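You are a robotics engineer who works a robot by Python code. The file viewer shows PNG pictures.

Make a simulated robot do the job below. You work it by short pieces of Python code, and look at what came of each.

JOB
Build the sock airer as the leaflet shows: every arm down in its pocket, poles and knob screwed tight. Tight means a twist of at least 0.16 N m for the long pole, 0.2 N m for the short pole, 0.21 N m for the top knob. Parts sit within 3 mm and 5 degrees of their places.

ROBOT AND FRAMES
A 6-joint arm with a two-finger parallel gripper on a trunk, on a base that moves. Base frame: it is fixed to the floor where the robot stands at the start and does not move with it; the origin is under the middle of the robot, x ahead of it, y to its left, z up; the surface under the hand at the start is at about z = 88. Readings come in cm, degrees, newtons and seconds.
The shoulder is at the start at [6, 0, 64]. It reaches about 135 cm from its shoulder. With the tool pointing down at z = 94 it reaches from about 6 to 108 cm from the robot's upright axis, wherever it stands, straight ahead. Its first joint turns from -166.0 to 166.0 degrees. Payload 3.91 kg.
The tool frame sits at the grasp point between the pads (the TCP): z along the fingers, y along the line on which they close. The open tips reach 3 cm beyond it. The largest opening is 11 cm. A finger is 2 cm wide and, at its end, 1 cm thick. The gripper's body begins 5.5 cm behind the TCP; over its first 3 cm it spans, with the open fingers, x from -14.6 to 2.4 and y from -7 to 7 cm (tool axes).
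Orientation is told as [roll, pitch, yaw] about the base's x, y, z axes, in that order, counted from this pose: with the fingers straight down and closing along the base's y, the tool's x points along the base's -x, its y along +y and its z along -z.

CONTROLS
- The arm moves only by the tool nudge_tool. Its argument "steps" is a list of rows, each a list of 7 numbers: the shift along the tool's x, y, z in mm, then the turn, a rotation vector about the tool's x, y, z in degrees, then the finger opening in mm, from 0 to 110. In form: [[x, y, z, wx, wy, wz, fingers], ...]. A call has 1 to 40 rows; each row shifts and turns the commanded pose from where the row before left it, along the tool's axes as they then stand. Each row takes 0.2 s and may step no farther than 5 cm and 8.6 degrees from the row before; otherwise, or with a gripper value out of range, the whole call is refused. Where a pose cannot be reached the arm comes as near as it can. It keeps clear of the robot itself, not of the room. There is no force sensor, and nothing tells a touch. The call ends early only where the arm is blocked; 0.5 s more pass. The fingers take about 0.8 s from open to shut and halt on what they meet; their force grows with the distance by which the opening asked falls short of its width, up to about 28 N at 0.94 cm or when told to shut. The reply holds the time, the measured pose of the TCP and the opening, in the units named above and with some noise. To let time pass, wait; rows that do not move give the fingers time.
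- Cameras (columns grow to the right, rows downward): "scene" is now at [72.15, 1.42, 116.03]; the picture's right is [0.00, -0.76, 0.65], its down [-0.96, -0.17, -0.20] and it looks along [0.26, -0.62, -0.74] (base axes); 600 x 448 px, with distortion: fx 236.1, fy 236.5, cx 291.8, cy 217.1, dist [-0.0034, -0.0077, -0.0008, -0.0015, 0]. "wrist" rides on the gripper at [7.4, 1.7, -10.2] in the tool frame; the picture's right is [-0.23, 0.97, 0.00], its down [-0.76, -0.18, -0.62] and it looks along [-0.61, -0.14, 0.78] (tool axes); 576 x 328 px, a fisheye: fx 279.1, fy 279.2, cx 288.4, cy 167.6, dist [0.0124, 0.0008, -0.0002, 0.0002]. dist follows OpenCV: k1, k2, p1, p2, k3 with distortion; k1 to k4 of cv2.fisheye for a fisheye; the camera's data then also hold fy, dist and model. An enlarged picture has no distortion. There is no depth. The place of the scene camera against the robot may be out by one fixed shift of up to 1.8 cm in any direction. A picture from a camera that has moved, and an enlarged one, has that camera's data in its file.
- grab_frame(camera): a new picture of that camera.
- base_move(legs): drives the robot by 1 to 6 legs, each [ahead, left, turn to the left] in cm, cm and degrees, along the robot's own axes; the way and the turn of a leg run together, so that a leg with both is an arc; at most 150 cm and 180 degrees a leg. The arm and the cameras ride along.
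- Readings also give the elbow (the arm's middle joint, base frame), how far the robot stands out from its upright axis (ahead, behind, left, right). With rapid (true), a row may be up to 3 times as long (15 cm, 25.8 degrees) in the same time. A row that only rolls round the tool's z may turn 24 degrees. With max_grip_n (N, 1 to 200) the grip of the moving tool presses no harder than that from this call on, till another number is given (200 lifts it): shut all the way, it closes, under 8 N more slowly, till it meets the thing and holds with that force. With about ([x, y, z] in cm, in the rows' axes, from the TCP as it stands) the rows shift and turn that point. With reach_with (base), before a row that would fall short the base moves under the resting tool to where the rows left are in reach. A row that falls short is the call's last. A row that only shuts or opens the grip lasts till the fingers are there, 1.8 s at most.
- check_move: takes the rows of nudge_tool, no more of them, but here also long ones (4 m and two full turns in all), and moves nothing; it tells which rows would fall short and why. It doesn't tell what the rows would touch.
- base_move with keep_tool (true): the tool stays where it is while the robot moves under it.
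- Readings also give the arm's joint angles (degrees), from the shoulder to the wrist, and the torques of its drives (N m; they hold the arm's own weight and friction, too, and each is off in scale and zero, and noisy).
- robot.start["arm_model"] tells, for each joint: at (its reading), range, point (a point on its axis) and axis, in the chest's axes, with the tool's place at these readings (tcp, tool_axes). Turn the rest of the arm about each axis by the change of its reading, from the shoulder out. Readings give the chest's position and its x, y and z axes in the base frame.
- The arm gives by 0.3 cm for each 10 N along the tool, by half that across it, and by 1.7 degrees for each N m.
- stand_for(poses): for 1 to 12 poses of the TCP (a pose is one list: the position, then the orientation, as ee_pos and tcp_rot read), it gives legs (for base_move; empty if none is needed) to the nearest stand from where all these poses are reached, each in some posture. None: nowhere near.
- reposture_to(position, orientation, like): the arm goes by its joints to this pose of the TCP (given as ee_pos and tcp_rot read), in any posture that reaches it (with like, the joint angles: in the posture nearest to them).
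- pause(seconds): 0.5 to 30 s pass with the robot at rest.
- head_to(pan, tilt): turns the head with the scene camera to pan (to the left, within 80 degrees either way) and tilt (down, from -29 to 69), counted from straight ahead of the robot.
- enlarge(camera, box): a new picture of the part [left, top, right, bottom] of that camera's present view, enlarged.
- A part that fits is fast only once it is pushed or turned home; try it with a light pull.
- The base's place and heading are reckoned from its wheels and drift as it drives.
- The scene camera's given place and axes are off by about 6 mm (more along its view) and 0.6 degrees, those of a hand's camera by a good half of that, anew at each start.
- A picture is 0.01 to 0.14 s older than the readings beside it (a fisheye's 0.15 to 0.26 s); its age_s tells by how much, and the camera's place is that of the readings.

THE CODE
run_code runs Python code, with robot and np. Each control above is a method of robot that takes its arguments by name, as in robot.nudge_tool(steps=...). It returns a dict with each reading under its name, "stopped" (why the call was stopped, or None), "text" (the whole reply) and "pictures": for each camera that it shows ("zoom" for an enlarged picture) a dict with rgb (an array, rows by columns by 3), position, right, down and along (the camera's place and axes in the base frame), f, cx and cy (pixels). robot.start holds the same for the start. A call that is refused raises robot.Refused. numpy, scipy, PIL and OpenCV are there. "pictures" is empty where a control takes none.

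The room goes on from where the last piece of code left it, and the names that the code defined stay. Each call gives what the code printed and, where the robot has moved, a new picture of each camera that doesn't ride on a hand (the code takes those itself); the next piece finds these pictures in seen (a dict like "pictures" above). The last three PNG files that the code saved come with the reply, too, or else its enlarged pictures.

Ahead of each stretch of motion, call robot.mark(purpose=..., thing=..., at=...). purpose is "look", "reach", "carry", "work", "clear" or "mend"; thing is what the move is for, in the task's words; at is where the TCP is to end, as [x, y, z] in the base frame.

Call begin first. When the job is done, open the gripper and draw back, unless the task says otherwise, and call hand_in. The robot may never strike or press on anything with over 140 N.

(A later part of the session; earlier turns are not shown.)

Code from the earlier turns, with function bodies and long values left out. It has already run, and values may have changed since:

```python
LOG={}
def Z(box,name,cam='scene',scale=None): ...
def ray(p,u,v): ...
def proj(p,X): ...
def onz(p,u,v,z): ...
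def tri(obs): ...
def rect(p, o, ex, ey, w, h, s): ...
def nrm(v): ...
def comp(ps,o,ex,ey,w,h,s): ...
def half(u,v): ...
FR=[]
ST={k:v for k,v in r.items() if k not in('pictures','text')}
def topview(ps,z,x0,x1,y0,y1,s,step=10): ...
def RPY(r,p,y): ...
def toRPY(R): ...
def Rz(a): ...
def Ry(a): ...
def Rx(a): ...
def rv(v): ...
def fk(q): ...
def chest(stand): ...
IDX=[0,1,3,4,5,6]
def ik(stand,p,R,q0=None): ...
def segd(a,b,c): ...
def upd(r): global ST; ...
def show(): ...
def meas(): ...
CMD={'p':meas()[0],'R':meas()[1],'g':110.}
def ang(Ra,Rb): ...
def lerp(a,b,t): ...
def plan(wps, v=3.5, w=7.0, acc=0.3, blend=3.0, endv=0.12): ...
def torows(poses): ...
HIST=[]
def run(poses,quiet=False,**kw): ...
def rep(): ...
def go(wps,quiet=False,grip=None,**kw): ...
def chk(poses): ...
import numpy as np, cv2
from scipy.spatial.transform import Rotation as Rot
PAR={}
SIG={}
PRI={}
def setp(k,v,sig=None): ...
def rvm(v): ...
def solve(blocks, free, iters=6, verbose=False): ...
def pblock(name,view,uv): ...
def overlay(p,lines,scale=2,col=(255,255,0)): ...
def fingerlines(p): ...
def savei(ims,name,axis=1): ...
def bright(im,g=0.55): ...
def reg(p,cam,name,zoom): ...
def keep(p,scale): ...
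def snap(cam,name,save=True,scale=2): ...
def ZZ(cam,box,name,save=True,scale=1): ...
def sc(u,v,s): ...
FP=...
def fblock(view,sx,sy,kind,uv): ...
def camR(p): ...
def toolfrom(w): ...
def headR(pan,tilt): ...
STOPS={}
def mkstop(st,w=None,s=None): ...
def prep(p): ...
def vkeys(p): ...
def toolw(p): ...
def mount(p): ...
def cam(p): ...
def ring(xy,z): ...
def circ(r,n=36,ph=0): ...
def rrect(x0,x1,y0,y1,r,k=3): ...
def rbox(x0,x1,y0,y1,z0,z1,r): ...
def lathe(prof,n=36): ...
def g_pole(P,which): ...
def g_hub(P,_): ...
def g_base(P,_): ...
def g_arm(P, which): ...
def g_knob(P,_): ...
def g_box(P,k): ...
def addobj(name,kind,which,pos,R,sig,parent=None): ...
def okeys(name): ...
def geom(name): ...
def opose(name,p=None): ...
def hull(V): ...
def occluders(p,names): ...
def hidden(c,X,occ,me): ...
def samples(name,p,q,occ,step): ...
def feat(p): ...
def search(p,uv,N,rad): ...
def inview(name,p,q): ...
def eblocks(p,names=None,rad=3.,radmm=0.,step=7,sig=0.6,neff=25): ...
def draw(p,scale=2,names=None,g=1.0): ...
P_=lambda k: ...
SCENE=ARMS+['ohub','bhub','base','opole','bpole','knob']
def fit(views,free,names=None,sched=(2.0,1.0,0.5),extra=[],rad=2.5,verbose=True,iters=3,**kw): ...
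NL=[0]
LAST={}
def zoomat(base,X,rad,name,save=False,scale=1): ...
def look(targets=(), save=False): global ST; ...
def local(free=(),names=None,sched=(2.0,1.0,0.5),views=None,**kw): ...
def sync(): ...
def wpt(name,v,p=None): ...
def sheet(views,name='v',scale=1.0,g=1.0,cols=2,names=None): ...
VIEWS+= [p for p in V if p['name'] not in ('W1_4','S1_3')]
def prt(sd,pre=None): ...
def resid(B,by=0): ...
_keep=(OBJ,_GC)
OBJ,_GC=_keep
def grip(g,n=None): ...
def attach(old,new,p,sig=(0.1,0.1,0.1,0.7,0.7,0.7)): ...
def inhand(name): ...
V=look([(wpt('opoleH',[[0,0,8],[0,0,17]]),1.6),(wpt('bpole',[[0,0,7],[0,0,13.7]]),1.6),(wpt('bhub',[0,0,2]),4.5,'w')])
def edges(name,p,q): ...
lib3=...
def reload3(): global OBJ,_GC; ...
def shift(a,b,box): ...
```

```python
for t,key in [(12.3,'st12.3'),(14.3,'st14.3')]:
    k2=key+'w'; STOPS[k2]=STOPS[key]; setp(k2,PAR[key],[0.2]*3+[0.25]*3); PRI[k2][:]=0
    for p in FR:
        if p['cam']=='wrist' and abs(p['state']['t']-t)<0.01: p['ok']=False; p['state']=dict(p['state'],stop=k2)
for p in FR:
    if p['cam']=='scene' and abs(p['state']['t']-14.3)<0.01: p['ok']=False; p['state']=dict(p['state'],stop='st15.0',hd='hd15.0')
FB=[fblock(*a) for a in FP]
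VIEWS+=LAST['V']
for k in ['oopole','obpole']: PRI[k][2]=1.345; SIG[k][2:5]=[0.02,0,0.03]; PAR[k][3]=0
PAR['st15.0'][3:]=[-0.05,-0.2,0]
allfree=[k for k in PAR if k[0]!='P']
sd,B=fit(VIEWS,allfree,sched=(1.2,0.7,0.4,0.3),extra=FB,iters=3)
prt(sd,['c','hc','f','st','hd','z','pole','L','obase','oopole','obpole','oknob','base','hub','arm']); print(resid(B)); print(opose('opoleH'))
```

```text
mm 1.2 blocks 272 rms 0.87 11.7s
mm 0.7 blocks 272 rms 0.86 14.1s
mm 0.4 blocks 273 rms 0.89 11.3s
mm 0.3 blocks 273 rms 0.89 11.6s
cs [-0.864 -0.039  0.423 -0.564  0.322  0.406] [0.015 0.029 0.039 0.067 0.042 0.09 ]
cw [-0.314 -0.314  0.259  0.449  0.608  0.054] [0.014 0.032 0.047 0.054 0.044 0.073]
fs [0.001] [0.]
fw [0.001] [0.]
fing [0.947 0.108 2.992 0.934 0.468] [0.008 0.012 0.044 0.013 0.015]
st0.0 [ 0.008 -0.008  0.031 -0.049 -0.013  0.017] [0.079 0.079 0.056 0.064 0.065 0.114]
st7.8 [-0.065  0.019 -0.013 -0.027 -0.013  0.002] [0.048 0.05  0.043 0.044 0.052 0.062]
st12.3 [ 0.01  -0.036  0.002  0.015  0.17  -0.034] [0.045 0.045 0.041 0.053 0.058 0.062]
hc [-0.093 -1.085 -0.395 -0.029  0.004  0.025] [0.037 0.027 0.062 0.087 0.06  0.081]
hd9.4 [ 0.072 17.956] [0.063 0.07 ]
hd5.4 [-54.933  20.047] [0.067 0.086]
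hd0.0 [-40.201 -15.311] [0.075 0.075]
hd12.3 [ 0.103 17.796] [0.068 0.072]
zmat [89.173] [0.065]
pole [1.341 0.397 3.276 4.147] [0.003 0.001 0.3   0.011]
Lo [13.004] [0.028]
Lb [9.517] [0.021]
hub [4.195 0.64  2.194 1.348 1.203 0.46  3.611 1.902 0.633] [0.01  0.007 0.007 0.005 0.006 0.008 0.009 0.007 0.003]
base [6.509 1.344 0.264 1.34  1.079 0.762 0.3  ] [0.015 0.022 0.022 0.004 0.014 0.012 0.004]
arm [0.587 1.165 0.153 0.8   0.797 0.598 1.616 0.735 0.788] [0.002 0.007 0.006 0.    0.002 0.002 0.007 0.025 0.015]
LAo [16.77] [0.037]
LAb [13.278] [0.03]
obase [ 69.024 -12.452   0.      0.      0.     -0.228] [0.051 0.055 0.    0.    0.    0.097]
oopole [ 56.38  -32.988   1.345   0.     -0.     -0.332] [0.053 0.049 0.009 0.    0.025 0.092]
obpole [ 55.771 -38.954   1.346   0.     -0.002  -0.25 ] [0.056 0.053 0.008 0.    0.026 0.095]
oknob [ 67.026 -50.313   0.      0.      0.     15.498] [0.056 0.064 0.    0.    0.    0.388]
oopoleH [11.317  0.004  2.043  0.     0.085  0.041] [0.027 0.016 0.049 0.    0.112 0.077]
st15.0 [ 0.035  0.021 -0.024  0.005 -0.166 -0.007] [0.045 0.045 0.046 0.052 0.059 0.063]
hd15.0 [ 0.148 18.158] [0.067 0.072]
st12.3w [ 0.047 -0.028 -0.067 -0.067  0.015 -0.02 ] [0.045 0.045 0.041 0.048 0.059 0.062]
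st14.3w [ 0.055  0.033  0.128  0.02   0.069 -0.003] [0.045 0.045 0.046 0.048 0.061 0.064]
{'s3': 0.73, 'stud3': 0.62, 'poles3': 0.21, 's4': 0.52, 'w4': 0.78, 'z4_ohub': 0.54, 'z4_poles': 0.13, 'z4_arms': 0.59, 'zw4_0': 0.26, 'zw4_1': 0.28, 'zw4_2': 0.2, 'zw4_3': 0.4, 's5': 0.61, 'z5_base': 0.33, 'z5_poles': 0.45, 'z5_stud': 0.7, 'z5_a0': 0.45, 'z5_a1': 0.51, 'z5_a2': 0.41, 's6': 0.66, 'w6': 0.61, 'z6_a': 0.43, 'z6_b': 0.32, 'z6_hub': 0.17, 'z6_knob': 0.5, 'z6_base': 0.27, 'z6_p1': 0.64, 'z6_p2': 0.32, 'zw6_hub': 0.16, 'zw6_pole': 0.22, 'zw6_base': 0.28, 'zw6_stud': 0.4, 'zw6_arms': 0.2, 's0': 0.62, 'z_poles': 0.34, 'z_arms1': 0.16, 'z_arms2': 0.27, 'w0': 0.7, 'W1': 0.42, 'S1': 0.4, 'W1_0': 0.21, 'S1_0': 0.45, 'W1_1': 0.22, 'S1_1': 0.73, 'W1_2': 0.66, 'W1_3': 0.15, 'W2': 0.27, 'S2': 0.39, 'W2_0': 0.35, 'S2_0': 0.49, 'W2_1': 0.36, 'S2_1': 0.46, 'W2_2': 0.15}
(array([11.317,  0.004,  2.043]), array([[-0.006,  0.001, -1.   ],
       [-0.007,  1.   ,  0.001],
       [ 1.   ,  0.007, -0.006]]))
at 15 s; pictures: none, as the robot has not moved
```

```python
def align(a,b):
    v=np.cross(a,b); s=np.linalg.norm(v)
    return np.eye(3) if s<1e-9 else Rot.from_rotvec(v/s*np.arctan2(s,a@b)).as_matrix()
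EZ=np.array([0,0,1.])
def tool_for(name,P,Rn):
    # tool pose that puts the held part's origin at P with its z upright; Rn nominal tool orientation
    t,R=opose(name); A=align(Rn@R[:,2],EZ)@Rn; return np.array(P)-A@t,A
def stand(): return tuple(ST['robot x, y, heading'])
def trace(poses,held=None,every=2,pts=None):
    q=np.array(ST['joint angles'],float)
    for i,(p,R,g) in enumerate(poses):
        q,e,m,P=ik(stand(),p,R,q)
        if i%every==0 or i==len(poses)-1:
            s=''
            if held: t,Rr=opose(held); s='held '+str((p+R@t).round(1))
            print(i,p.round(1),q[IDX].round(0),'m%.0f'%m,'wrist',P[5].round(0),'elb',P[3].round(0),s)
T0=wpt('base',[0,0,0]); ZB=T0[2]+PAR['base'][1]+PAR['base'][4]; ZS=ZB+PAR['base'][5]; print(T0,ZB,ZS)
sync()
pf,Rf=tool_for('opoleH',[T0[0],T0[1],ZS+0.6],RPY(0,-90,-12))
ps=plan([(CMD['p']+[0,0,6],None,0),((66.5,-24,106.5),RPY(0,-45,-25),0),(pf+[0,0,2.5],Rf,0),(pf,Rf,0,1.5)],w=6,blend=4)
trace(ps,'opoleH'); chk(ps)
```

```text
[ 69.024 -12.452  89.173] 91.59600726501019 92.357797522437
0 [ 67.7 -34.2  93.4] [ 11. -13. 117.   0.  76.  -4.] m30 wrist [ 68. -34. 114.] elb [ 14. -25. 123.] held [ 56.4 -33.   91.4]
2 [ 67.6 -33.8  98.1] [ 10. -14. 114.   0.  79.  -3.] m33 wrist [ 67. -34. 119.] elb [ 13. -25. 122.] held [ 56.4 -32.4  95.7]
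4 [ 67.3 -31.3 100.8] [  6. -19. 115.  -3.  72.   6.] m32 wrist [ 63. -30. 121.] elb [  8. -25. 121.] held [ 56.9 -29.4  96.3]
6 [ 67.1 -28.9 102.7] [  0. -23. 117.  -9.  64.  18.] m30 wrist [ 59. -26. 121.] elb [  4. -26. 120.] held [ 57.8 -26.4  96.3]
8 [ 66.8 -26.4 104.6] [ -7. -26. 119. -19.  58.  33.] m28 wrist [ 56. -22. 122.] elb [  2. -29. 119.] held [ 59.  -23.7  96.5]
10 [ 66.6 -23.8 106.2] [-15. -28. 121. -34.  55.  51.] m26 wrist [ 53. -18. 121.] elb [  0. -33. 118.] held [ 60.6 -21.2  96.7]
12 [ 66.7 -20.9 106.6] [-22. -29. 124. -49.  50.  66.] m23 wrist [ 51. -15. 118.] elb [  0. -36. 118.] held [ 62.5 -19.   96. ]
14 [ 66.8 -17.9 106.6] [-29. -30. 128. -67.  47.  82.] m19 wrist [ 49. -12. 114.] elb [  1. -39. 118.] held [ 64.6 -16.9  95.4]
16 [ 66.9 -14.9 106.7] [-34. -29. 132. -86.  48.  98.] m15 wrist [ 47. -10. 111.] elb [  3. -40. 118.] held [ 66.9 -14.7  95.2]
18 [ 67.  -12.8 106.6] [-37. -28. 134. -99.  51. 109.] m13 wrist [ 47.  -8. 108.] elb [  4. -41. 118.] held [ 68.5 -13.   95.1]
20 [ 67.1 -12.1 104.8] [ -37.  -27.  137. -105.   52.  115.] m10 wrist [ 47.  -8. 105.] elb [  5. -40. 119.] held [ 69.  -12.5  93.4]
21 [ 67.1 -12.1 104.3] [ -37.  -27.  137. -106.   53.  115.] m10 wrist [ 47.  -8. 104.] elb [  5. -40. 119.] held [ 69.  -12.5  93. ]
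every row is in reach
at 15 s; pictures: scene
```

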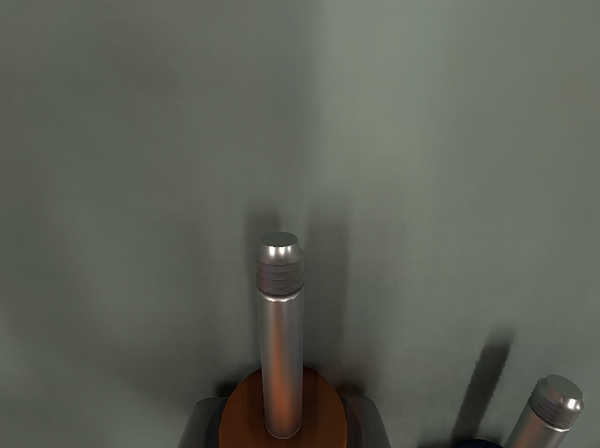

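```python
_look=look
def look(targets=(),settle=True):
    if settle and LAST.get('tset')!=ST['t']:
        upd(robot.pause(seconds=0.5)); LAST['tset']=ST['t']
    return _look(targets)
def local(free=(),names=None,sched=(1.5,0.8,0.4,0.3),views=None,**kw):
    sd,B=fit(views or LAST['V'],[LAST['stop'],LAST['hd']]+list(free),names=names,sched=sched,verbose=False,**kw)
    r=np.concatenate([b[1]() for b in B]); tp,tR,_=toolw(LAST['w'])
    print('local: n',len(r),'med %.2f'%np.median(abs(r)),'| tool',tp,toRPY(tR),'| -cmd',tp-CMD['p'],np.degrees(Rot.from_matrix(tR@CMD['R'].T).as_rotvec()),'| corr',PAR[LAST['stop']],'sd',sd[LAST['stop']],'hd',PAR[LAST['hd']])
    for k in free:
        if k in sd: print('  ',k,PAR[k],'sd',sd[k])
    LAST['B']=B
    return sd
import warnings; warnings.filterwarnings('ignore')
pf,Rf=tool_for('opoleH',[T0[0],T0[1],ZS+0.6],RPY(0,-90,0))
ps=plan([(CMD['p']+[0,0,6],None,0),((66.5,-24,106.5),RPY(0,-45,-15),0),(pf+[0,0,2.5],Rf,0),(pf,Rf,0,1.5)],w=6,blend=4)
trace(ps,'opoleH',every=5); chk(ps)
robot.mark(purpose='carry',thing='long pole',at=list(map(float,pf)))
run(ps)
addobj('opoleH2','pole','o',*opose('opoleH'),[0.05,0.03,0.05,0,0.5,0.2],'tool'); SCENE[SCENE.index('opoleH')]='opoleH2'
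V=look([(wpt('o0',[[0,0,0],[16,0,1]]),3,'s'),(wpt('o2',[[0,0,0],[16,0,1]]),4,'s'),(wpt('o7',[[0,0,0],[16,0,1]]),4,'s'),(wpt('o10',[[0,0,0],[16,0,1]]),4,'s')])
V.append(zoomat(V[0],wpt('opoleH2',[[0,0,7],[0,0,17]]),1.6,'W3_p')); V.append(zoomat(V[1],wpt('opoleH2',[[0,0,13],[0,0,17]]),1.0,'S3_p'))
local(['oopoleH2']); print(opose('opoleH2',V[0]),resid(LAST['B'])); sheet(V[:2],'a',1.2); sheet(V[2:],'b',0.8,cols=3)
```

```text
0 [ 67.7 -34.2  93.4] [ 11. -13. 117.   0.  76.  -4.] m30 wrist [ 68. -34. 114.] elb [ 14. -25. 123.] held [ 56.4 -33.   91.3]
5 [ 67.2 -30.  101.8] [  4. -21. 116.  -3.  67.   7.] m31 wrist [ 61. -29. 121.] elb [  6. -25. 121.] held [ 57.2 -28.4  96.3]
10 [ 66.6 -23.5 106.3] [-12. -30. 122. -26.  47.  37.] m25 wrist [ 52. -20. 120.] elb [ -2. -32. 118.] held [ 60.5 -21.9  96.7]
15 [ 66.9 -16.4 106.7] [-25. -33. 132. -74.  30.  82.] m15 wrist [ 47. -15. 112.] elb [ -2. -39. 116.] held [ 65.8 -16.1  95.2]
20 [ 67.  -12.5 104.7] [ -30.  -31.  139. -117.   35.  122.] m8 wrist [ 47. -12. 105.] elb [  1. -40. 117.] held [ 69.  -12.5  93.4]
21 [ 67.  -12.5 104.3] [ -30.  -31.  139. -117.   35.  123.] m8 wrist [ 47. -12. 104.] elb [  1. -40. 117.] held [ 69.  -12.5  93. ]
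every row is in reach
t 19.9 p [ 66.72 -12.55 104.37] rpy [-19.8, -89.5, 19.6] gap 2.59 | meas-cmd [-0.324 -0.086  0.084] [-0.213  0.155 -0.199] | q [-31.2, -31.1, 0.0, 139.1, -115.9, 35.9, 121.0] tq [0.41, 5.48, 0.2, -22.09, -0.86, 0.67, 0.17]
local: n 2964 med 0.59 | tool [ 66.45  -12.456 104.339] [-32.913 -89.368  33.051] | -cmd [-0.594  0.008  0.053] [-0.388  0.214  0.138] | corr [-0.349  0.044 -0.046 -0.157  0.079  0.341] sd [0.008 0.009 0.013 0.013 0.036 0.022] hd [-0.079 17.315]
   oopoleH2 [11.172  0.02   2.084  0.     0.484  0.302] sd [0.007 0.007 0.028 0.    0.123 0.036]
(array([ 68.43 , -12.498,  93.148]), array([[ 1.   ,  0.004,  0.012],
       [-0.004,  1.   ,  0.002],
       [-0.012, -0.002,  1.   ]])) {'W3': 0.71, 'S3': 0.67, 'S3_0': 0.85, 'S3_1': 1.0, 'S3_2': 0.45, 'S3_3': 0.4, 'W3_p': 0.79, 'S3_p': 0.66}
at 20 s; pictures: scene, a.png, b.png
```

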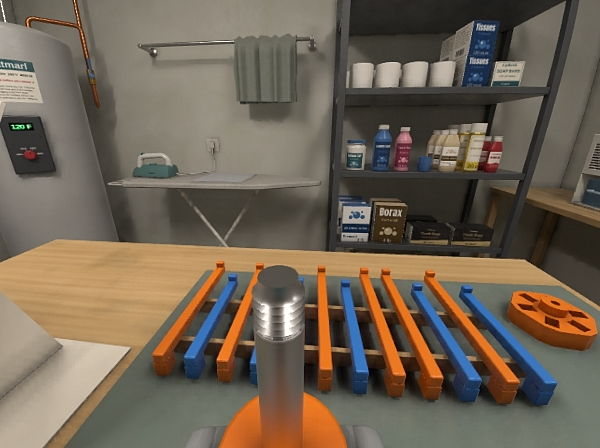

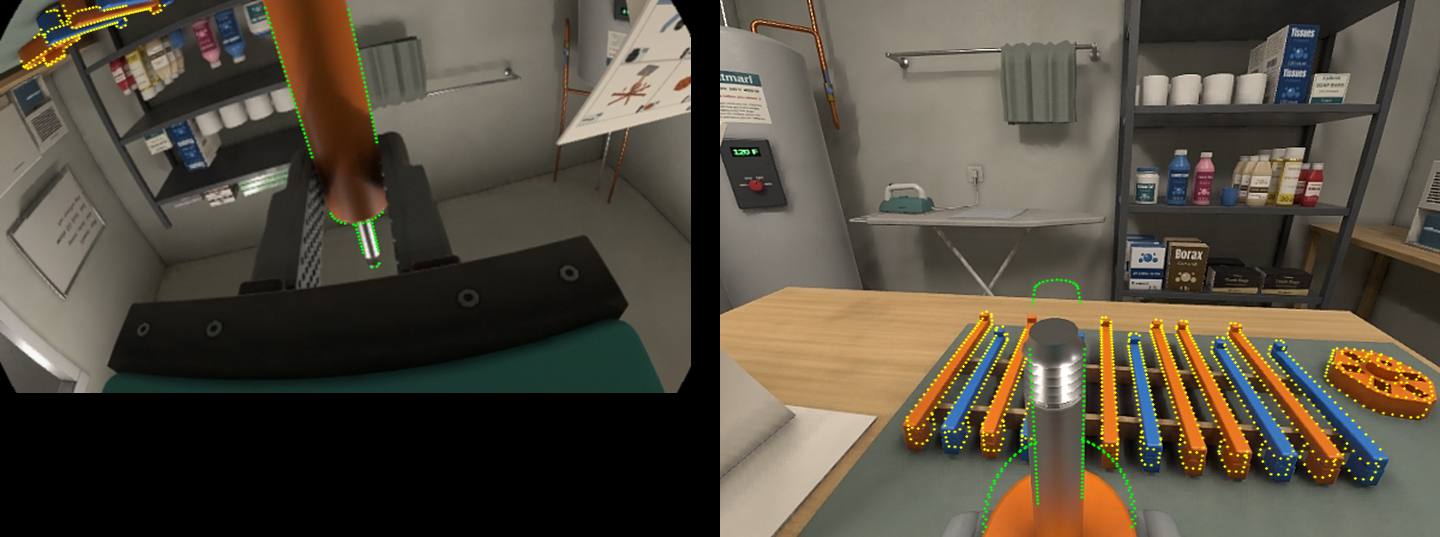

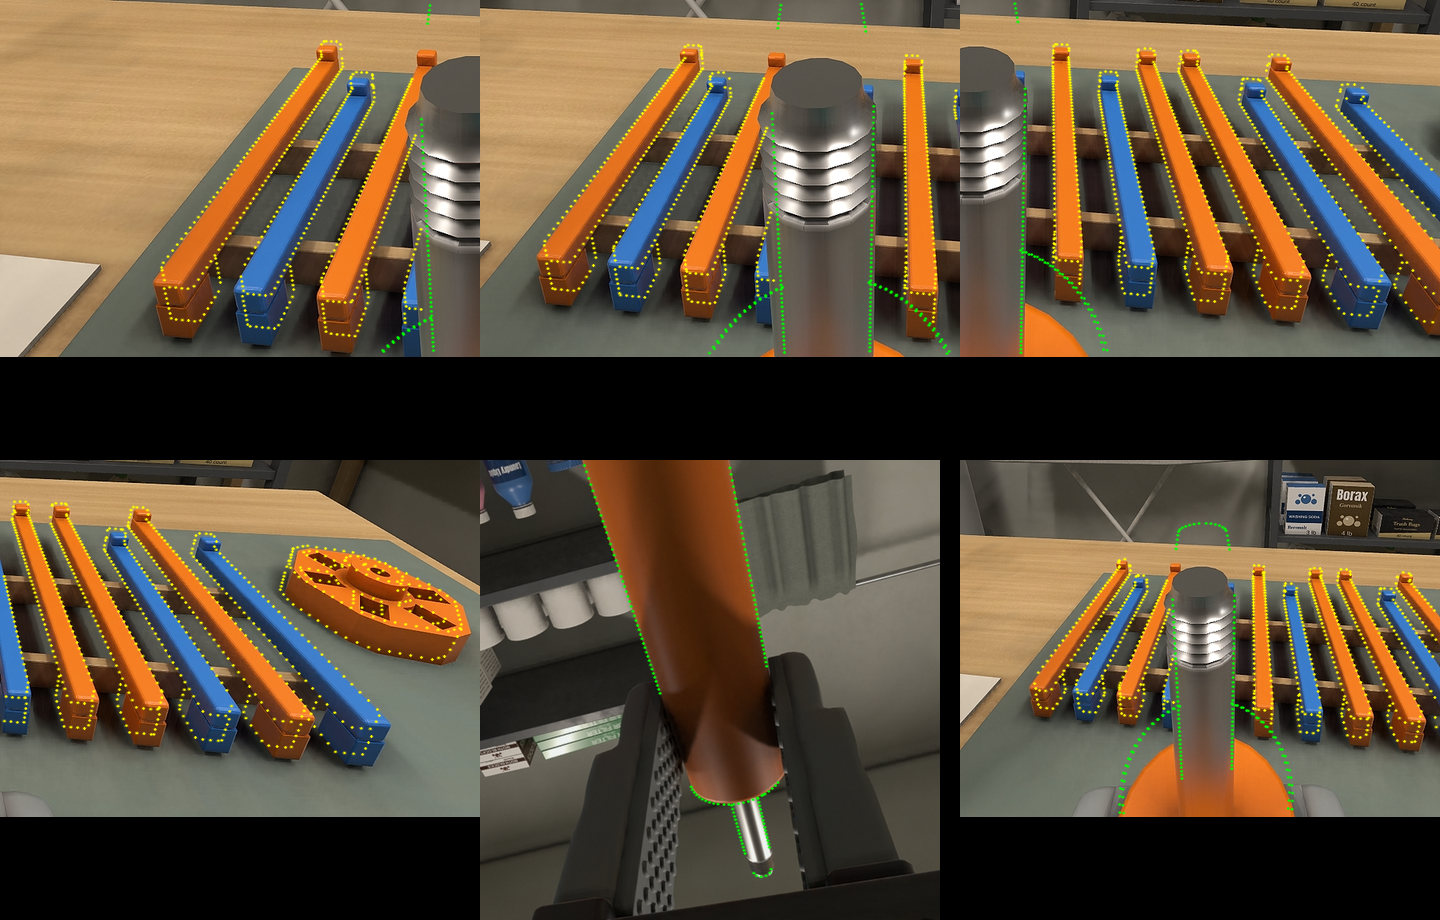

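```python
def vkeys(p):
    prep(p); return [p['stop'],p['stand']]+(['cs','hc','shb','fs',p['hd']] if p['cam']=='scene' else ['cw','fw'])
def cam(p):
    tp,tR,A=toolw(p); m,M,fs=mount(p); R=tR@M; pos=tp+tR@m
    if p['cam']=='scene':
        if 'Rb' not in p: p['Rb']=Rz(p['state']['robot x, y, heading'][2])
        pos=pos+p['Rb']@PAR['shb']
    q={k:p[k] for k in('cx','cy','dist','model','rgb') if k in p}
    q['f']=p['f']*(1+fs); q['fy']=p.get('fy',p['f'])*(1+fs)
    q.update(position=pos,right=R[:,0],down=R[:,1],along=R[:,2])
    return q
setp('shb',[0,0,0],1.0); PAR['shb'][:]=[0.05,-1.085,0.395]; setp('hc',np.zeros(6),[0.1,0.1,0.1,0.05,0.05,0.05])
for k in PAR:
    if k.startswith('hd'): PAR[k][:]=PRI[k]; SIG[k][:]=0.06
PAR[LAST['stop']][:]=0; PAR['oopoleH2'][:]=PRI['oopoleH2']
FB=[fblock(*a) for a in FP]
allfree=[k for k in PAR if k[0]!='P']
sd,B=fit(VIEWS,allfree,sched=(1.0,0.5),extra=FB,iters=3)
prt(sd,['c','hc','sh','st','hd'])
sheet(LAST['V'][1:2]+LAST['V'][-2:],'b',1.0,cols=3)
```

```text
mm 1.0 blocks 267 rms 0.88 17.9s
mm 0.5 blocks 272 rms 0.86 18.0s
cs [-0.869  0.015  0.496 -0.568  0.28   0.435] [0.014 0.026 0.036 0.032 0.037 0.047]
cw [-0.303 -0.292  0.239  0.499  0.592  0.087] [0.014 0.031 0.048 0.045 0.037 0.053]
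shb [ 0.135 -0.975  0.428] [0.084 0.086 0.116]
st0.0 [ 0.009 -0.003  0.059 -0.057  0.051  0.005] [0.079 0.079 0.056 0.06  0.059 0.114]
st7.8 [-0.011  0.059  0.004 -0.069  0.032  0.007] [0.048 0.05  0.043 0.04  0.044 0.062]
st12.3 [-0.006 -0.052 -0.012  0.011  0.061 -0.032] [0.045 0.045 0.041 0.048 0.051 0.062]
hc [ 0.008 -0.117 -0.009  0.009 -0.01  -0.003] [0.083 0.084 0.099 0.04  0.04  0.044]
hd9.4 [ 0.105 17.903] [0.031 0.034]
hd5.4 [-54.912  20.036] [0.034 0.039]
hd0.0 [-40.198 -15.336] [0.035 0.036]
hd12.3 [ 0.085 17.921] [0.036 0.037]
st15.0 [ 0.    -0.    -0.051 -0.007 -0.205  0.022] [0.044 0.045 0.047 0.051 0.061 0.063]
hd15.0 [ 0.107 18.182] [0.039 0.041]
st12.3w [ 0.025 -0.046 -0.053 -0.093  0.006 -0.014] [0.045 0.045 0.041 0.043 0.052 0.062]
st14.3w [ 0.03   0.01   0.1    0.004  0.06  -0.003] [0.045 0.045 0.047 0.044 0.054 0.064]
at 20 s; pictures: b.png
```

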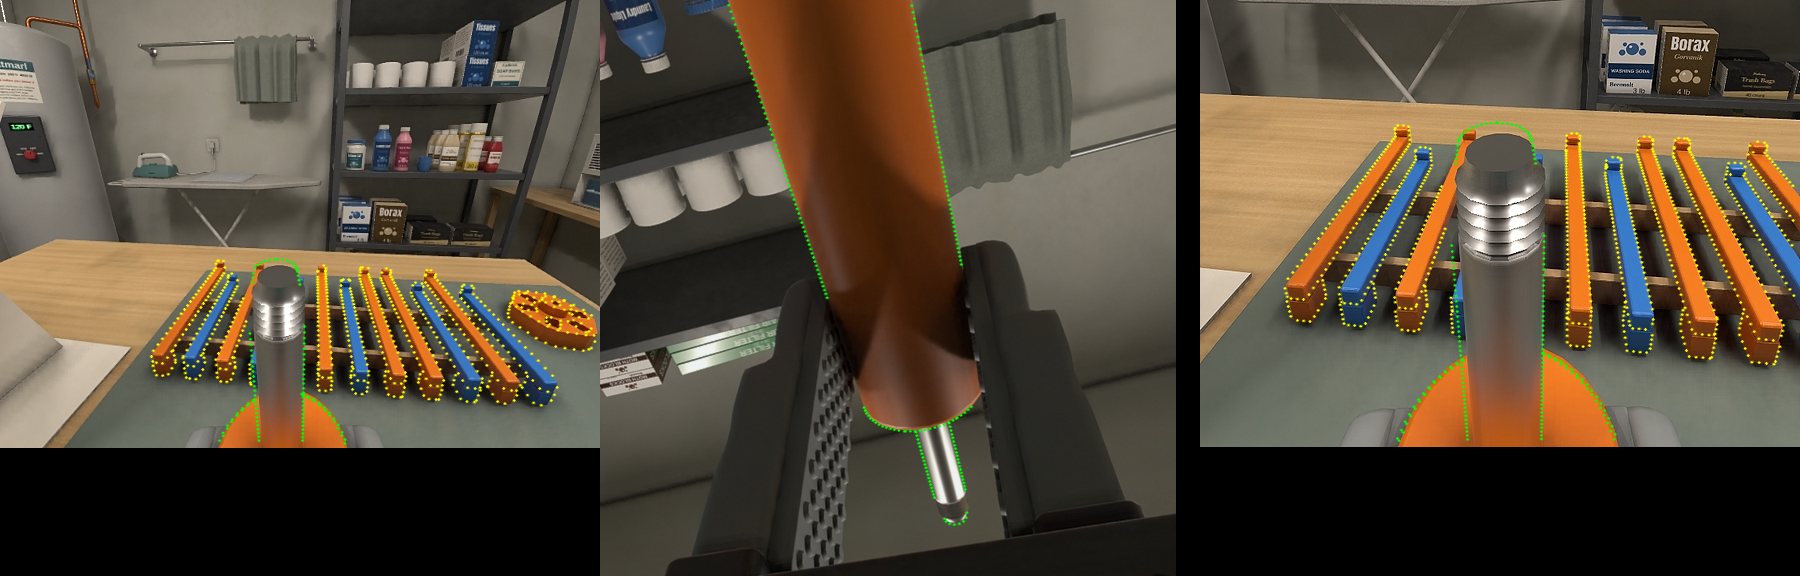

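```python
V=LAST['V']
V.append(ZZ('wrist',[0,0,130,70],'W3_l',save=False)); V.append(ZZ('scene',[180,400,270,448],'S3_f0',save=False)); V.append(ZZ('scene',[310,400,400,448],'S3_f1',save=False))
V.append(ZZ('scene',[495,280,600,355],'S3_hub',save=False))
VIEWS+=[p for p in V if p['name'] not in('S3_f0','S3_f1')]
allfree=[k for k in PAR if k[0]!='P']
sd,B=fit(VIEWS,allfree,sched=(1.0,0.6,0.4,0.3),extra=FB,iters=3)
prt(sd,['c','hc','sh','st','hd','oopole','obase','zmat','pole']); print({k:v for k,v in resid(B).items() if k[1]in'23'})
tp,tR,_=toolw(V[0]); print(tp-CMD['p'],np.degrees(Rot.from_matrix(tR@CMD['R'].T).as_rotvec())); print(opose('opoleH2',V[0]),wpt('base',[0,0,0]))
sheet([LOG[k] for k in['S3_p','W3_p','S3_f0','S3_f1','S3_2','W3_l']],'b',1.0,cols=2)
```

```text
mm 1.0 blocks 338 rms 0.89 24.3s
mm 0.6 blocks 340 rms 0.85 23.8s
mm 0.4 blocks 342 rms 0.87 20.0s
mm 0.3 blocks 342 rms 0.87 17.4s
cs [-0.872  0.008  0.478 -0.544  0.256  0.402] [0.013 0.024 0.03  0.03  0.035 0.043]
cw [-0.313 -0.307  0.281  0.51   0.617  0.069] [0.012 0.022 0.032 0.04  0.033 0.043]
shb [-0.012 -1.038  0.424] [0.008 0.08  0.014]
st0.0 [ 0.008 -0.006  0.066 -0.019  0.049  0.011] [0.079 0.079 0.054 0.059 0.057 0.114]
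st7.8 [-0.039  0.03  -0.002 -0.057  0.014  0.033] [0.041 0.041 0.038 0.036 0.041 0.056]
st12.3 [-0.004 -0.062 -0.006  0.001  0.045 -0.004] [0.041 0.041 0.037 0.044 0.048 0.056]
hc [-0.109 -0.043  0.044  0.025 -0.015 -0.008] [0.031 0.079 0.043 0.039 0.037 0.041]
hd9.4 [ 0.089 17.933] [0.026 0.03 ]
hd5.4 [-54.945  20.042] [0.031 0.038]
hd0.0 [-40.204 -15.337] [0.033 0.034]
hd12.3 [ 0.099 17.952] [0.033 0.034]
zmat [89.114] [0.049]
pole [1.346 0.398 3.252 4.17 ] [0.002 0.001 0.299 0.009]
obase [ 69.012 -12.437   0.      0.      0.     -0.211] [0.042 0.044 0.    0.    0.    0.071]
oopole [ 56.342 -33.021   1.349   0.      0.     -0.287] [0.046 0.043 0.009 0.    0.025 0.064]
oopoleH [11.323  0.     2.082  0.     0.135  0.019] [0.022 0.011 0.035 0.    0.109 0.05 ]
st15.0 [ 0.007 -0.004 -0.033  0.019 -0.162  0.014] [0.04  0.041 0.041 0.045 0.05  0.058]
hd15.0 [ 0.131 18.201] [0.029 0.037]
st12.3w [ 0.029 -0.054 -0.05  -0.091  0.003  0.005] [0.041 0.041 0.037 0.039 0.047 0.057]
st14.3w [0.027 0.009 0.119 0.015 0.059 0.03 ] [0.04  0.041 0.041 0.04  0.051 0.058]
oopoleH2 [11.291  0.013  1.989  0.     0.573  0.088] [0.021 0.011 0.031 0.    0.1   0.048]
st20.4 [ 0.023  0.048 -0.029 -0.012  0.108 -0.058] [0.047 0.044 0.044 0.045 0.045 0.07 ]
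hd20.4 [ 0.094 17.915] [0.028 0.038]
{'s3': 0.72, 'W2': 0.32, 'S2': 0.31, 'W2_0': 0.34, 'S2_0': 0.43, 'W2_1': 0.39, 'S2_1': 0.35, 'W2_2': 0.14, 'W3': 0.35, 'S3': 0.47, 'S3_0': 0.23, 'S3_1': 0.21, 'S3_2': 0.22, 'S3_3': 0.16, 'W3_p': 0.66, 'S3_p': 0.22, 'W3_l': 0.27, 'S3_hub': 0.18}
[-0.221  0.012  0.07 ] [-0.243  0.245 -0.26 ]
(array([ 68.7  , -12.487,  93.046]), array([[ 1.   ,  0.011,  0.014],
       [-0.011,  1.   ,  0.003],
       [-0.014, -0.003,  1.   ]])) [ 69.012 -12.437  89.114]
at 20 s; pictures: b.png
```

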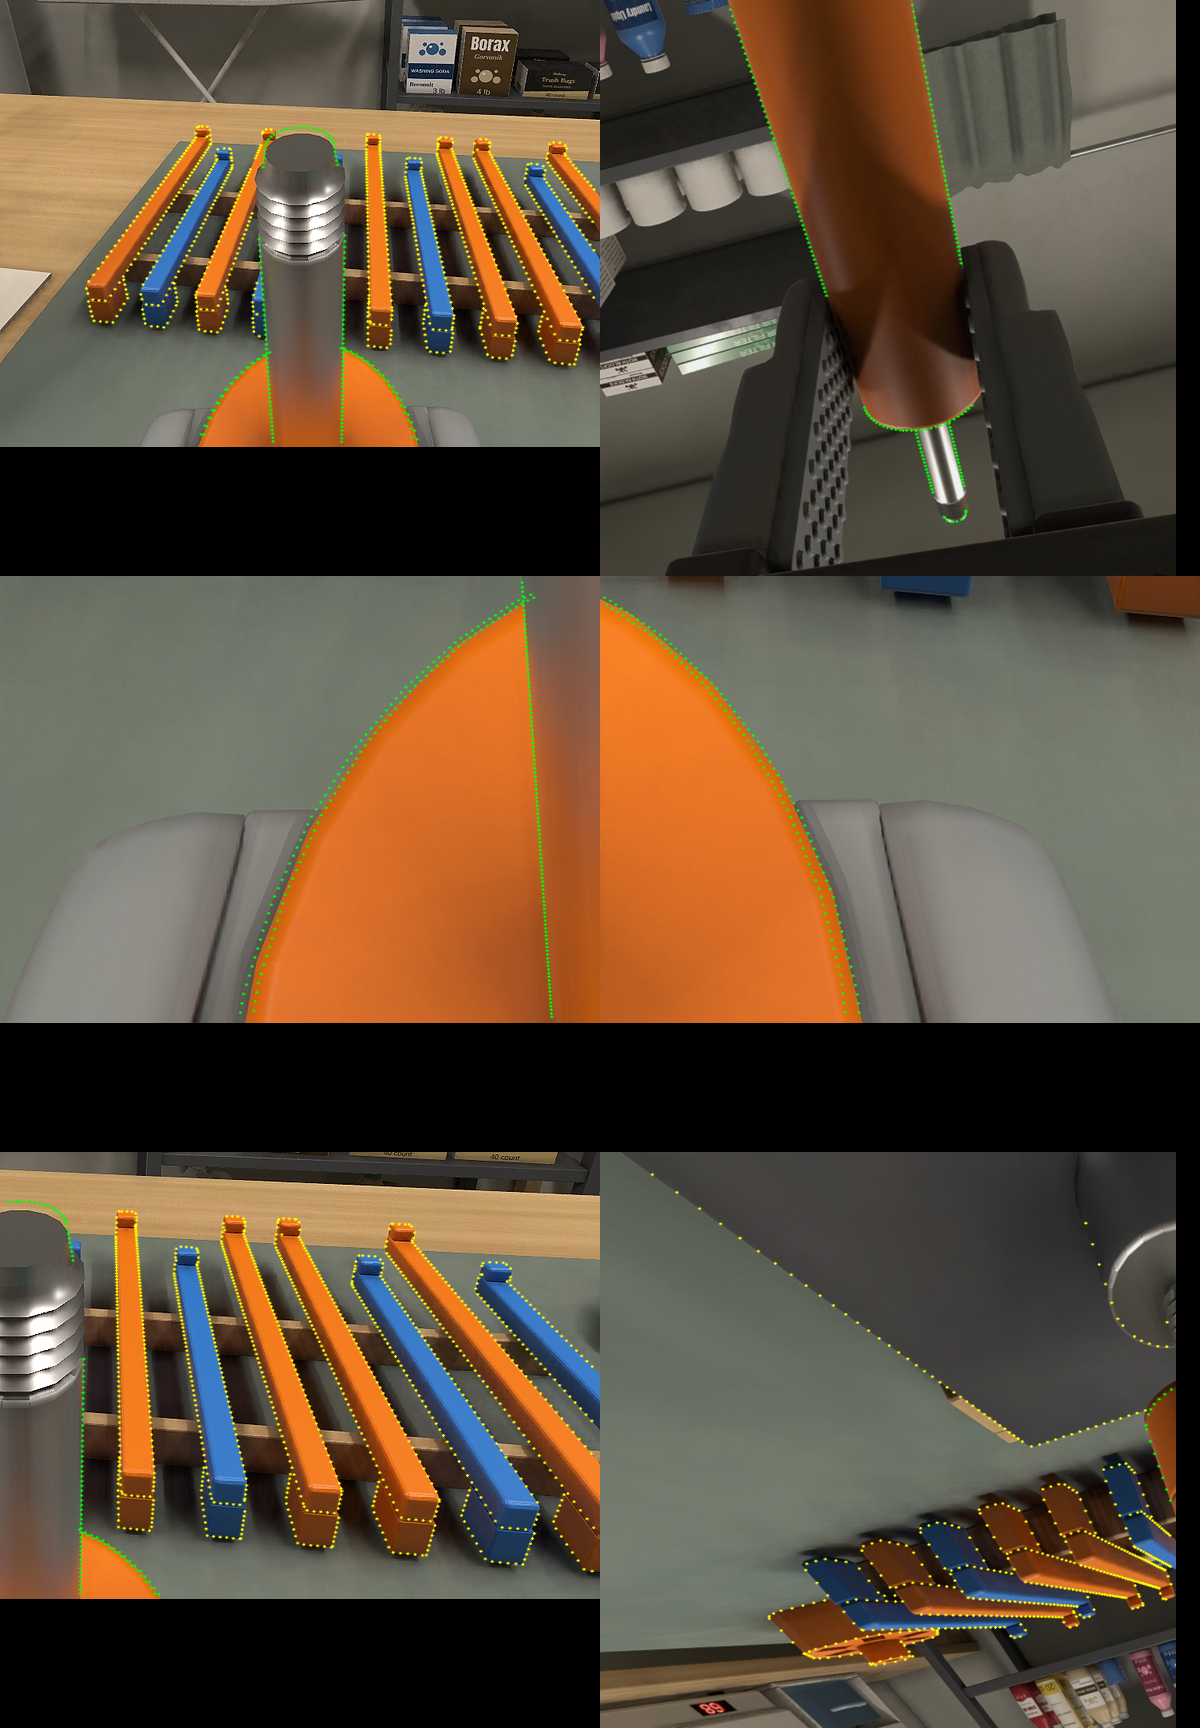

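```python
def tower():
    global T0,ZB,ZS
    T0=wpt('base',[0,0,0]); ZB=T0[2]+PAR['base'][1]+PAR['base'][4]; ZS=ZB+PAR['base'][5]
tower(); sync()
PAR['oopoleH2'][2]=2.02; PAR['oopoleH2'][4]=0.42
pf,Rf=tool_for('opoleH2',[T0[0],T0[1],ZS+0.2],RPY(0,-90,0))
robot.mark(purpose='carry',thing='long pole',at=list(map(float,pf)))
go([(pf,Rf,0,0.4)])
def look_side(h):
    V=look([(wpt('o0',[[0,0,0],[16,0,1]]),3,'s'),(wpt('o7',[[0,0,0],[16,0,1]]),4,'s'),(wpt('o10',[[0,0,0],[16,0,1]]),4,'s'),(wpt('ohub',[0,0,1]),4.5,'s')]); n=NL[0]
    V.append(zoomat(V[0],wpt(h,[[0,0,7],[0,0,17]]),1.6,f'W{n}_p')); V.append(zoomat(V[1],wpt(h,[[0,0,13],[0,0,17]]),1.0,f'S{n}_p'))
    V.append(ZZ('wrist',[0,0,130,70],f'W{n}_l',save=False))
    return V
V=look_side('opoleH2')
local(['oopoleH2']); t_,R_=opose('opoleH2',V[0]); print(t_-[T0[0],T0[1],ZS],R_[:,2],resid(LAST['B']))
```

```text
t 21.2 p [ 66.99 -12.48 103.74] rpy [-141.8, -89.7, 142.0] gap 2.59 | meas-cmd [ 0.019 -0.038 -0.076] [-0.141 -0.132  0.2  ] | q [-30.7, -30.7, 0.0, 139.8, -119.0, 36.1, 124.0] tq [1.11, 4.83, -0.35, -21.57, -0.75, 0.55, 0.08]
local: n 4047 med 0.22 | tool [ 67.04  -12.419 103.823] [-135.891  -89.736  135.999] | -cmd [0.069 0.022 0.008] [-0.139 -0.085  0.107] | corr [ 0.031  0.     0.01   0.01   0.118 -0.06 ] sd [0.005 0.004 0.004 0.008 0.016 0.012] hd [ 0.086 17.911]
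   oopoleH2 [11.299  0.011  2.011  0.     0.488  0.086] sd [0.004 0.005 0.015 0.    0.063 0.021]
[ 0.077 -0.004  0.203] [-0.     0.002  1.   ] {'W4': 0.32, 'S4': 0.46, 'S4_0': 0.24, 'S4_1': 0.21, 'S4_2': 0.16, 'S4_3': 0.2, 'W4_p': 0.65, 'S4_p': 0.18, 'W4_l': 0.4}
at 22 s; pictures: scene, 121_zoom.png, 122_zoom.png, 123_zoom.png
```

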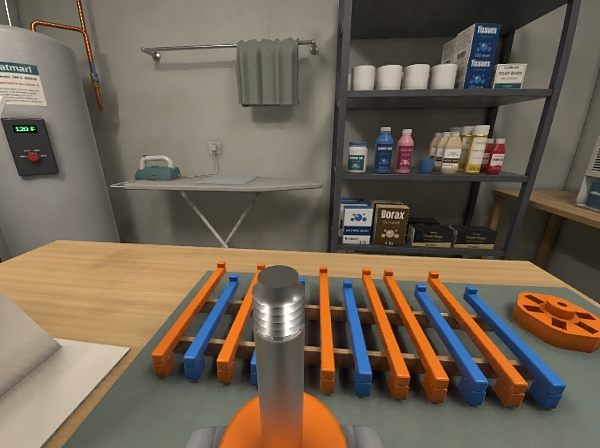

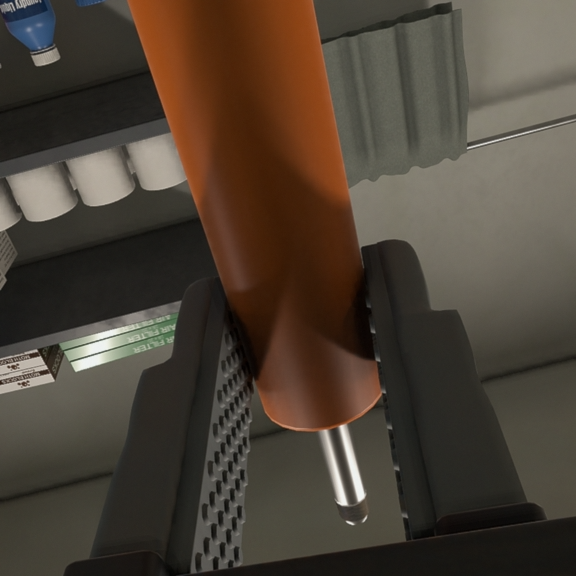

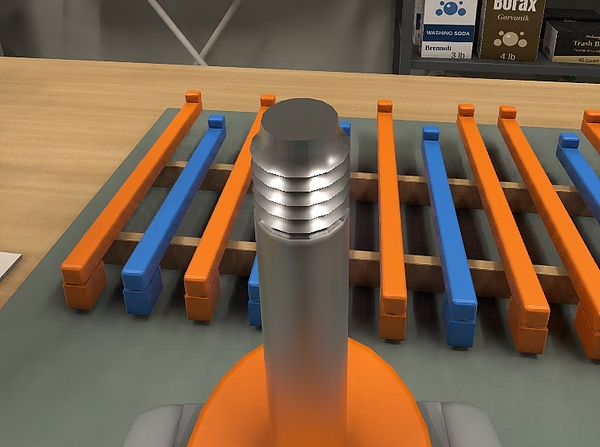

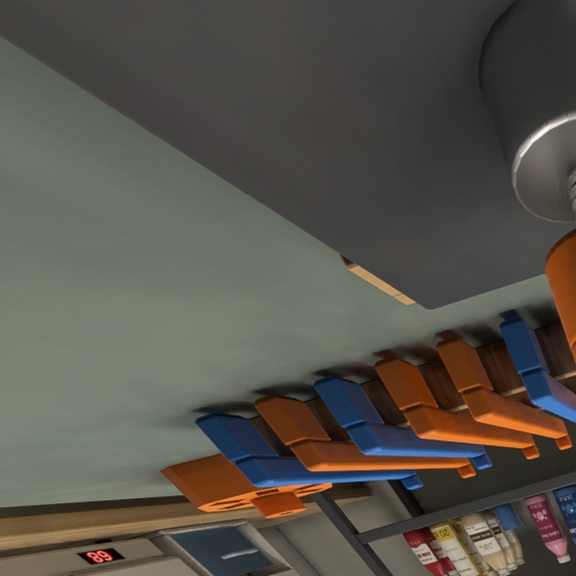

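```python
sync()
pf,Rf=tool_for('opoleH2',[T0[0]+0.02,T0[1],ZS-0.45],RPY(0,-90,0))
robot.mark(purpose='work',thing='long pole',at=list(map(float,pf)))
go([(pf,Rf,0,0.2)])
def reheld(old,new,sig):
    o=OBJ[old]; addobj(new,o['kind'],o['which'],*opose(old),sig,'tool'); SCENE[SCENE.index(old)]=new
reheld('opoleH2','opoleH3',[0.05,0.03,0.05,0,0.5,0.2])
V=look_side('opoleH3')
local(['oopoleH3']); t_,R_=opose('opoleH3',V[0]); print(t_-[T0[0],T0[1],ZS],R_[:,2],resid(LAST['B'])); rep()
sheet([V[-1],V[-2]],'a')
```

```text
t 22.7 p [ 67.   -12.45 103.39] rpy [-177.6, -89.8, 177.8] gap 2.59 | meas-cmd [ 0.013 -0.01   0.219] [ 0.034 -0.028  0.2  ] | q [-30.7, -30.6, 0.0, 140.2, -119.5, 36.2, 124.9] tq [2.18, 8.37, 0.34, -17.52, 0.17, 0.0, 0.0]
local: n 4126 med 0.24 | tool [ 66.959 -12.465 103.383] [-169.502  -89.875  169.638] | -cmd [-0.028 -0.026  0.212] [0.02  0.049 0.136] | corr [-0.034 -0.009 -0.048  0.035  0.112 -0.007] sd [0.005 0.004 0.004 0.008 0.016 0.012] hd [ 0.084 17.911]
   oopoleH3 [11.302  0.028  1.973  0.     0.2    0.091] sd [0.004 0.005 0.013 0.    0.056 0.021]
[-0.056  0.    -0.242] [ 0.004 -0.002  1.   ] {'W5': 0.58, 'S5': 0.49, 'S5_0': 0.24, 'S5_1': 0.21, 'S5_2': 0.18, 'S5_3': 0.26, 'W5_p': 0.67, 'S5_p': 0.16, 'W5_l': 0.49}
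t 23.2 p [ 67.   -12.45 103.39] rpy [-178.7, -89.7, 178.8] gap 2.59 | meas-cmd [ 0.013 -0.01   0.219] [ 0.036 -0.128  0.1  ] | q [-30.7, -30.6, 0.0, 140.2, -119.5, 36.2, 124.9] tq [1.98, 8.2, 0.55, -16.28, -0.05, 0.13, 0.11]
at 23 s; pictures: scene, a.png
```

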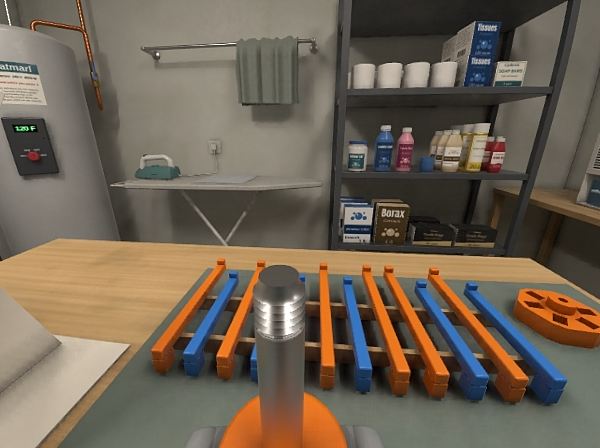

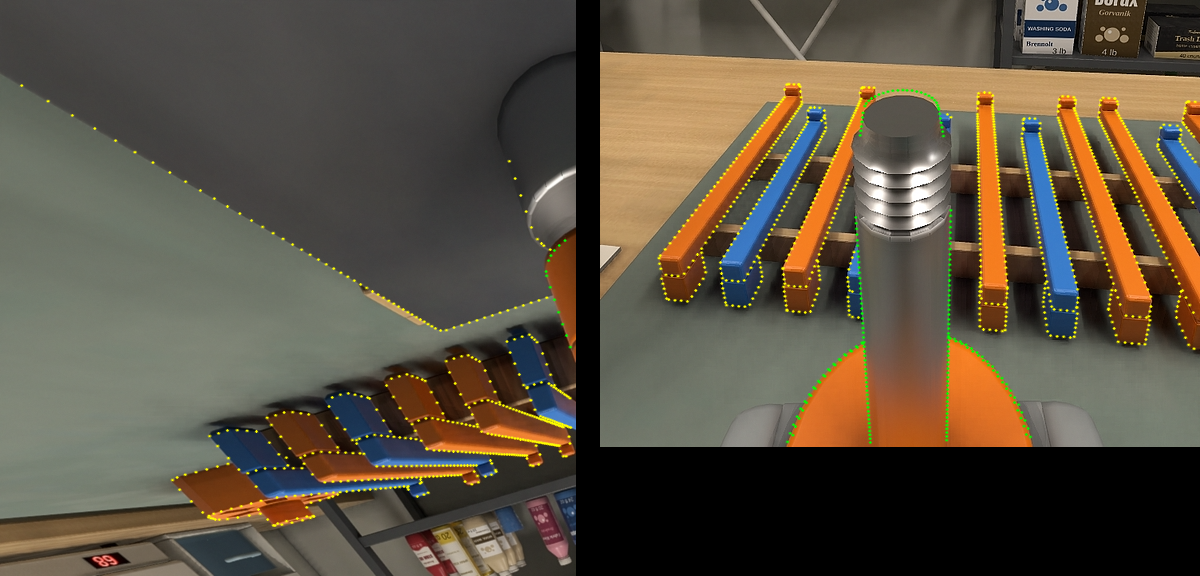

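```python
def arc(deg,dz=0,step=5.0,c=None,g=None):
    c=np.array([T0[0],T0[1],0]) if c is None else np.array([c[0],c[1],0]); n=int(np.ceil(abs(deg)/step))+2; out=[]
    w=np.ones(n); w[0]=w[-1]=0.3; w[1]=w[-2]=0.7; s=np.cumsum(w)/w.sum()
    for f in s:
        A=Rz(deg*f); out.append((c+A@(CMD['p']-c)+[0,0,dz*f],A@CMD['R'],CMD['g'] if g is None else g))
    return out
ps=arc(-55,dz=0.03,step=4.5); trace(ps,every=4); chk(ps)
robot.mark(purpose='work',thing='long pole',at=list(map(float,ps[-1][0])))
run(ps)
reheld('opoleH3','opoleH4',[0.05,0.03,0.05,0,0.5,0.2])
V=look([(wpt('ohub',[0,0,1]),4.5,'s'),(wpt('bhub',[0,0,1]),4.5,'s'),(wpt('b11',[[0,0,0],[12,0,1]]),4,'s'),(wpt('knob',[0,0,1]),4,'s')]); n=NL[0]
V.append(zoomat(V[0],wpt('opoleH4',[[0,0,7],[0,0,17]]),1.6,f'W{n}_p')); V.append(zoomat(V[1],wpt('opoleH4',[[0,0,13],[0,0,17]]),1.0,f'S{n}_p')); V[:]=[v for v in V if v is not None]
local(['oopoleH4']); t_,R_=opose('opoleH4',V[0]); print(t_-[T0[0],T0[1],ZS],R_[:,2],resid(LAST['B'])); rep(); print(ST['stands out'])
sheet(V[:2]+V[-2:],'a')
```

```text
0 [ 67.  -12.4 103.2] [ -31.  -30.  140. -118.   38.  124.] m7 wrist [ 46. -12. 103.] elb [  1. -40. 118.] 
4 [ 67.1 -11.8 103.2] [ -40.  -25.  137. -104.   60.  116.] m10 wrist [ 47.  -6. 103.] elb [  7. -40. 120.] 
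8 [ 67.3 -11.3 103.2] [-44. -18. 133. -95.  79. 115.] m14 wrist [ 50.   0. 103.] elb [ 13. -36. 122.] 
12 [ 67.7 -10.9 103.2] [-44. -11. 127. -88.  95. 116.] m20 wrist [ 55.   5. 103.] elb [ 18. -31. 123.] 
14 [ 67.8 -10.8 103.2] [-44.  -9. 126. -86.  99. 117.] m16 wrist [ 56.   6. 103.] elb [ 20. -30. 123.] 
every row is in reach
t 26.6 p [ 67.88 -10.94 103.31] rpy [-170.5, -89.5, 115.7] gap 2.59 | meas-cmd [ 0.032 -0.161  0.109] [-0.286 -0.152  0.2  ] | q [-44.5, -9.7, 0.0, 125.8, -86.2, 98.9, 116.4] tq [0.03, -11.26, -0.11, -17.98, -0.1, -0.7, 0.34]
local: n 3465 med 0.38 | tool [ 67.822 -10.826 103.328] [-171.606  -89.525  116.737] | -cmd [-0.026 -0.047  0.127] [-0.259 -0.149  0.131] | corr [-0.01   0.012  0.002  0.062 -0.045 -0.045] sd [0.01  0.006 0.009 0.024 0.018 0.023] hd [ 0.136 17.979]
   oopoleH4 [11.308  0.02   2.02   0.    -0.197 -0.101] sd [0.007 0.007 0.021 0.    0.083 0.038]
[ 0.031 -0.113 -0.291] [-0.002  0.005  1.   ] {'W6': 0.76, 'S6': 0.3, 'S6_0': 0.53, 'S6_1': 0.38, 'S6_2': 0.3, 'S6_3': 1.02, 'W6_p': 0.46, 'S6_p': 0.23}
t 27.1 p [ 67.88 -10.94 103.31] rpy [-172.4, -89.5, 117.6] gap 2.59 | meas-cmd [ 0.032 -0.161  0.109] [-0.279 -0.167  0.2  ] | q [-44.5, -9.6, 0.0, 125.8, -86.1, 98.9, 116.4] tq [0.16, -10.56, -0.36, -17.03, -0.12, -0.54, 0.5]
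[54.1, 30.5, 39.0, 30.5]
at 27 s; pictures: scene, a.png
```

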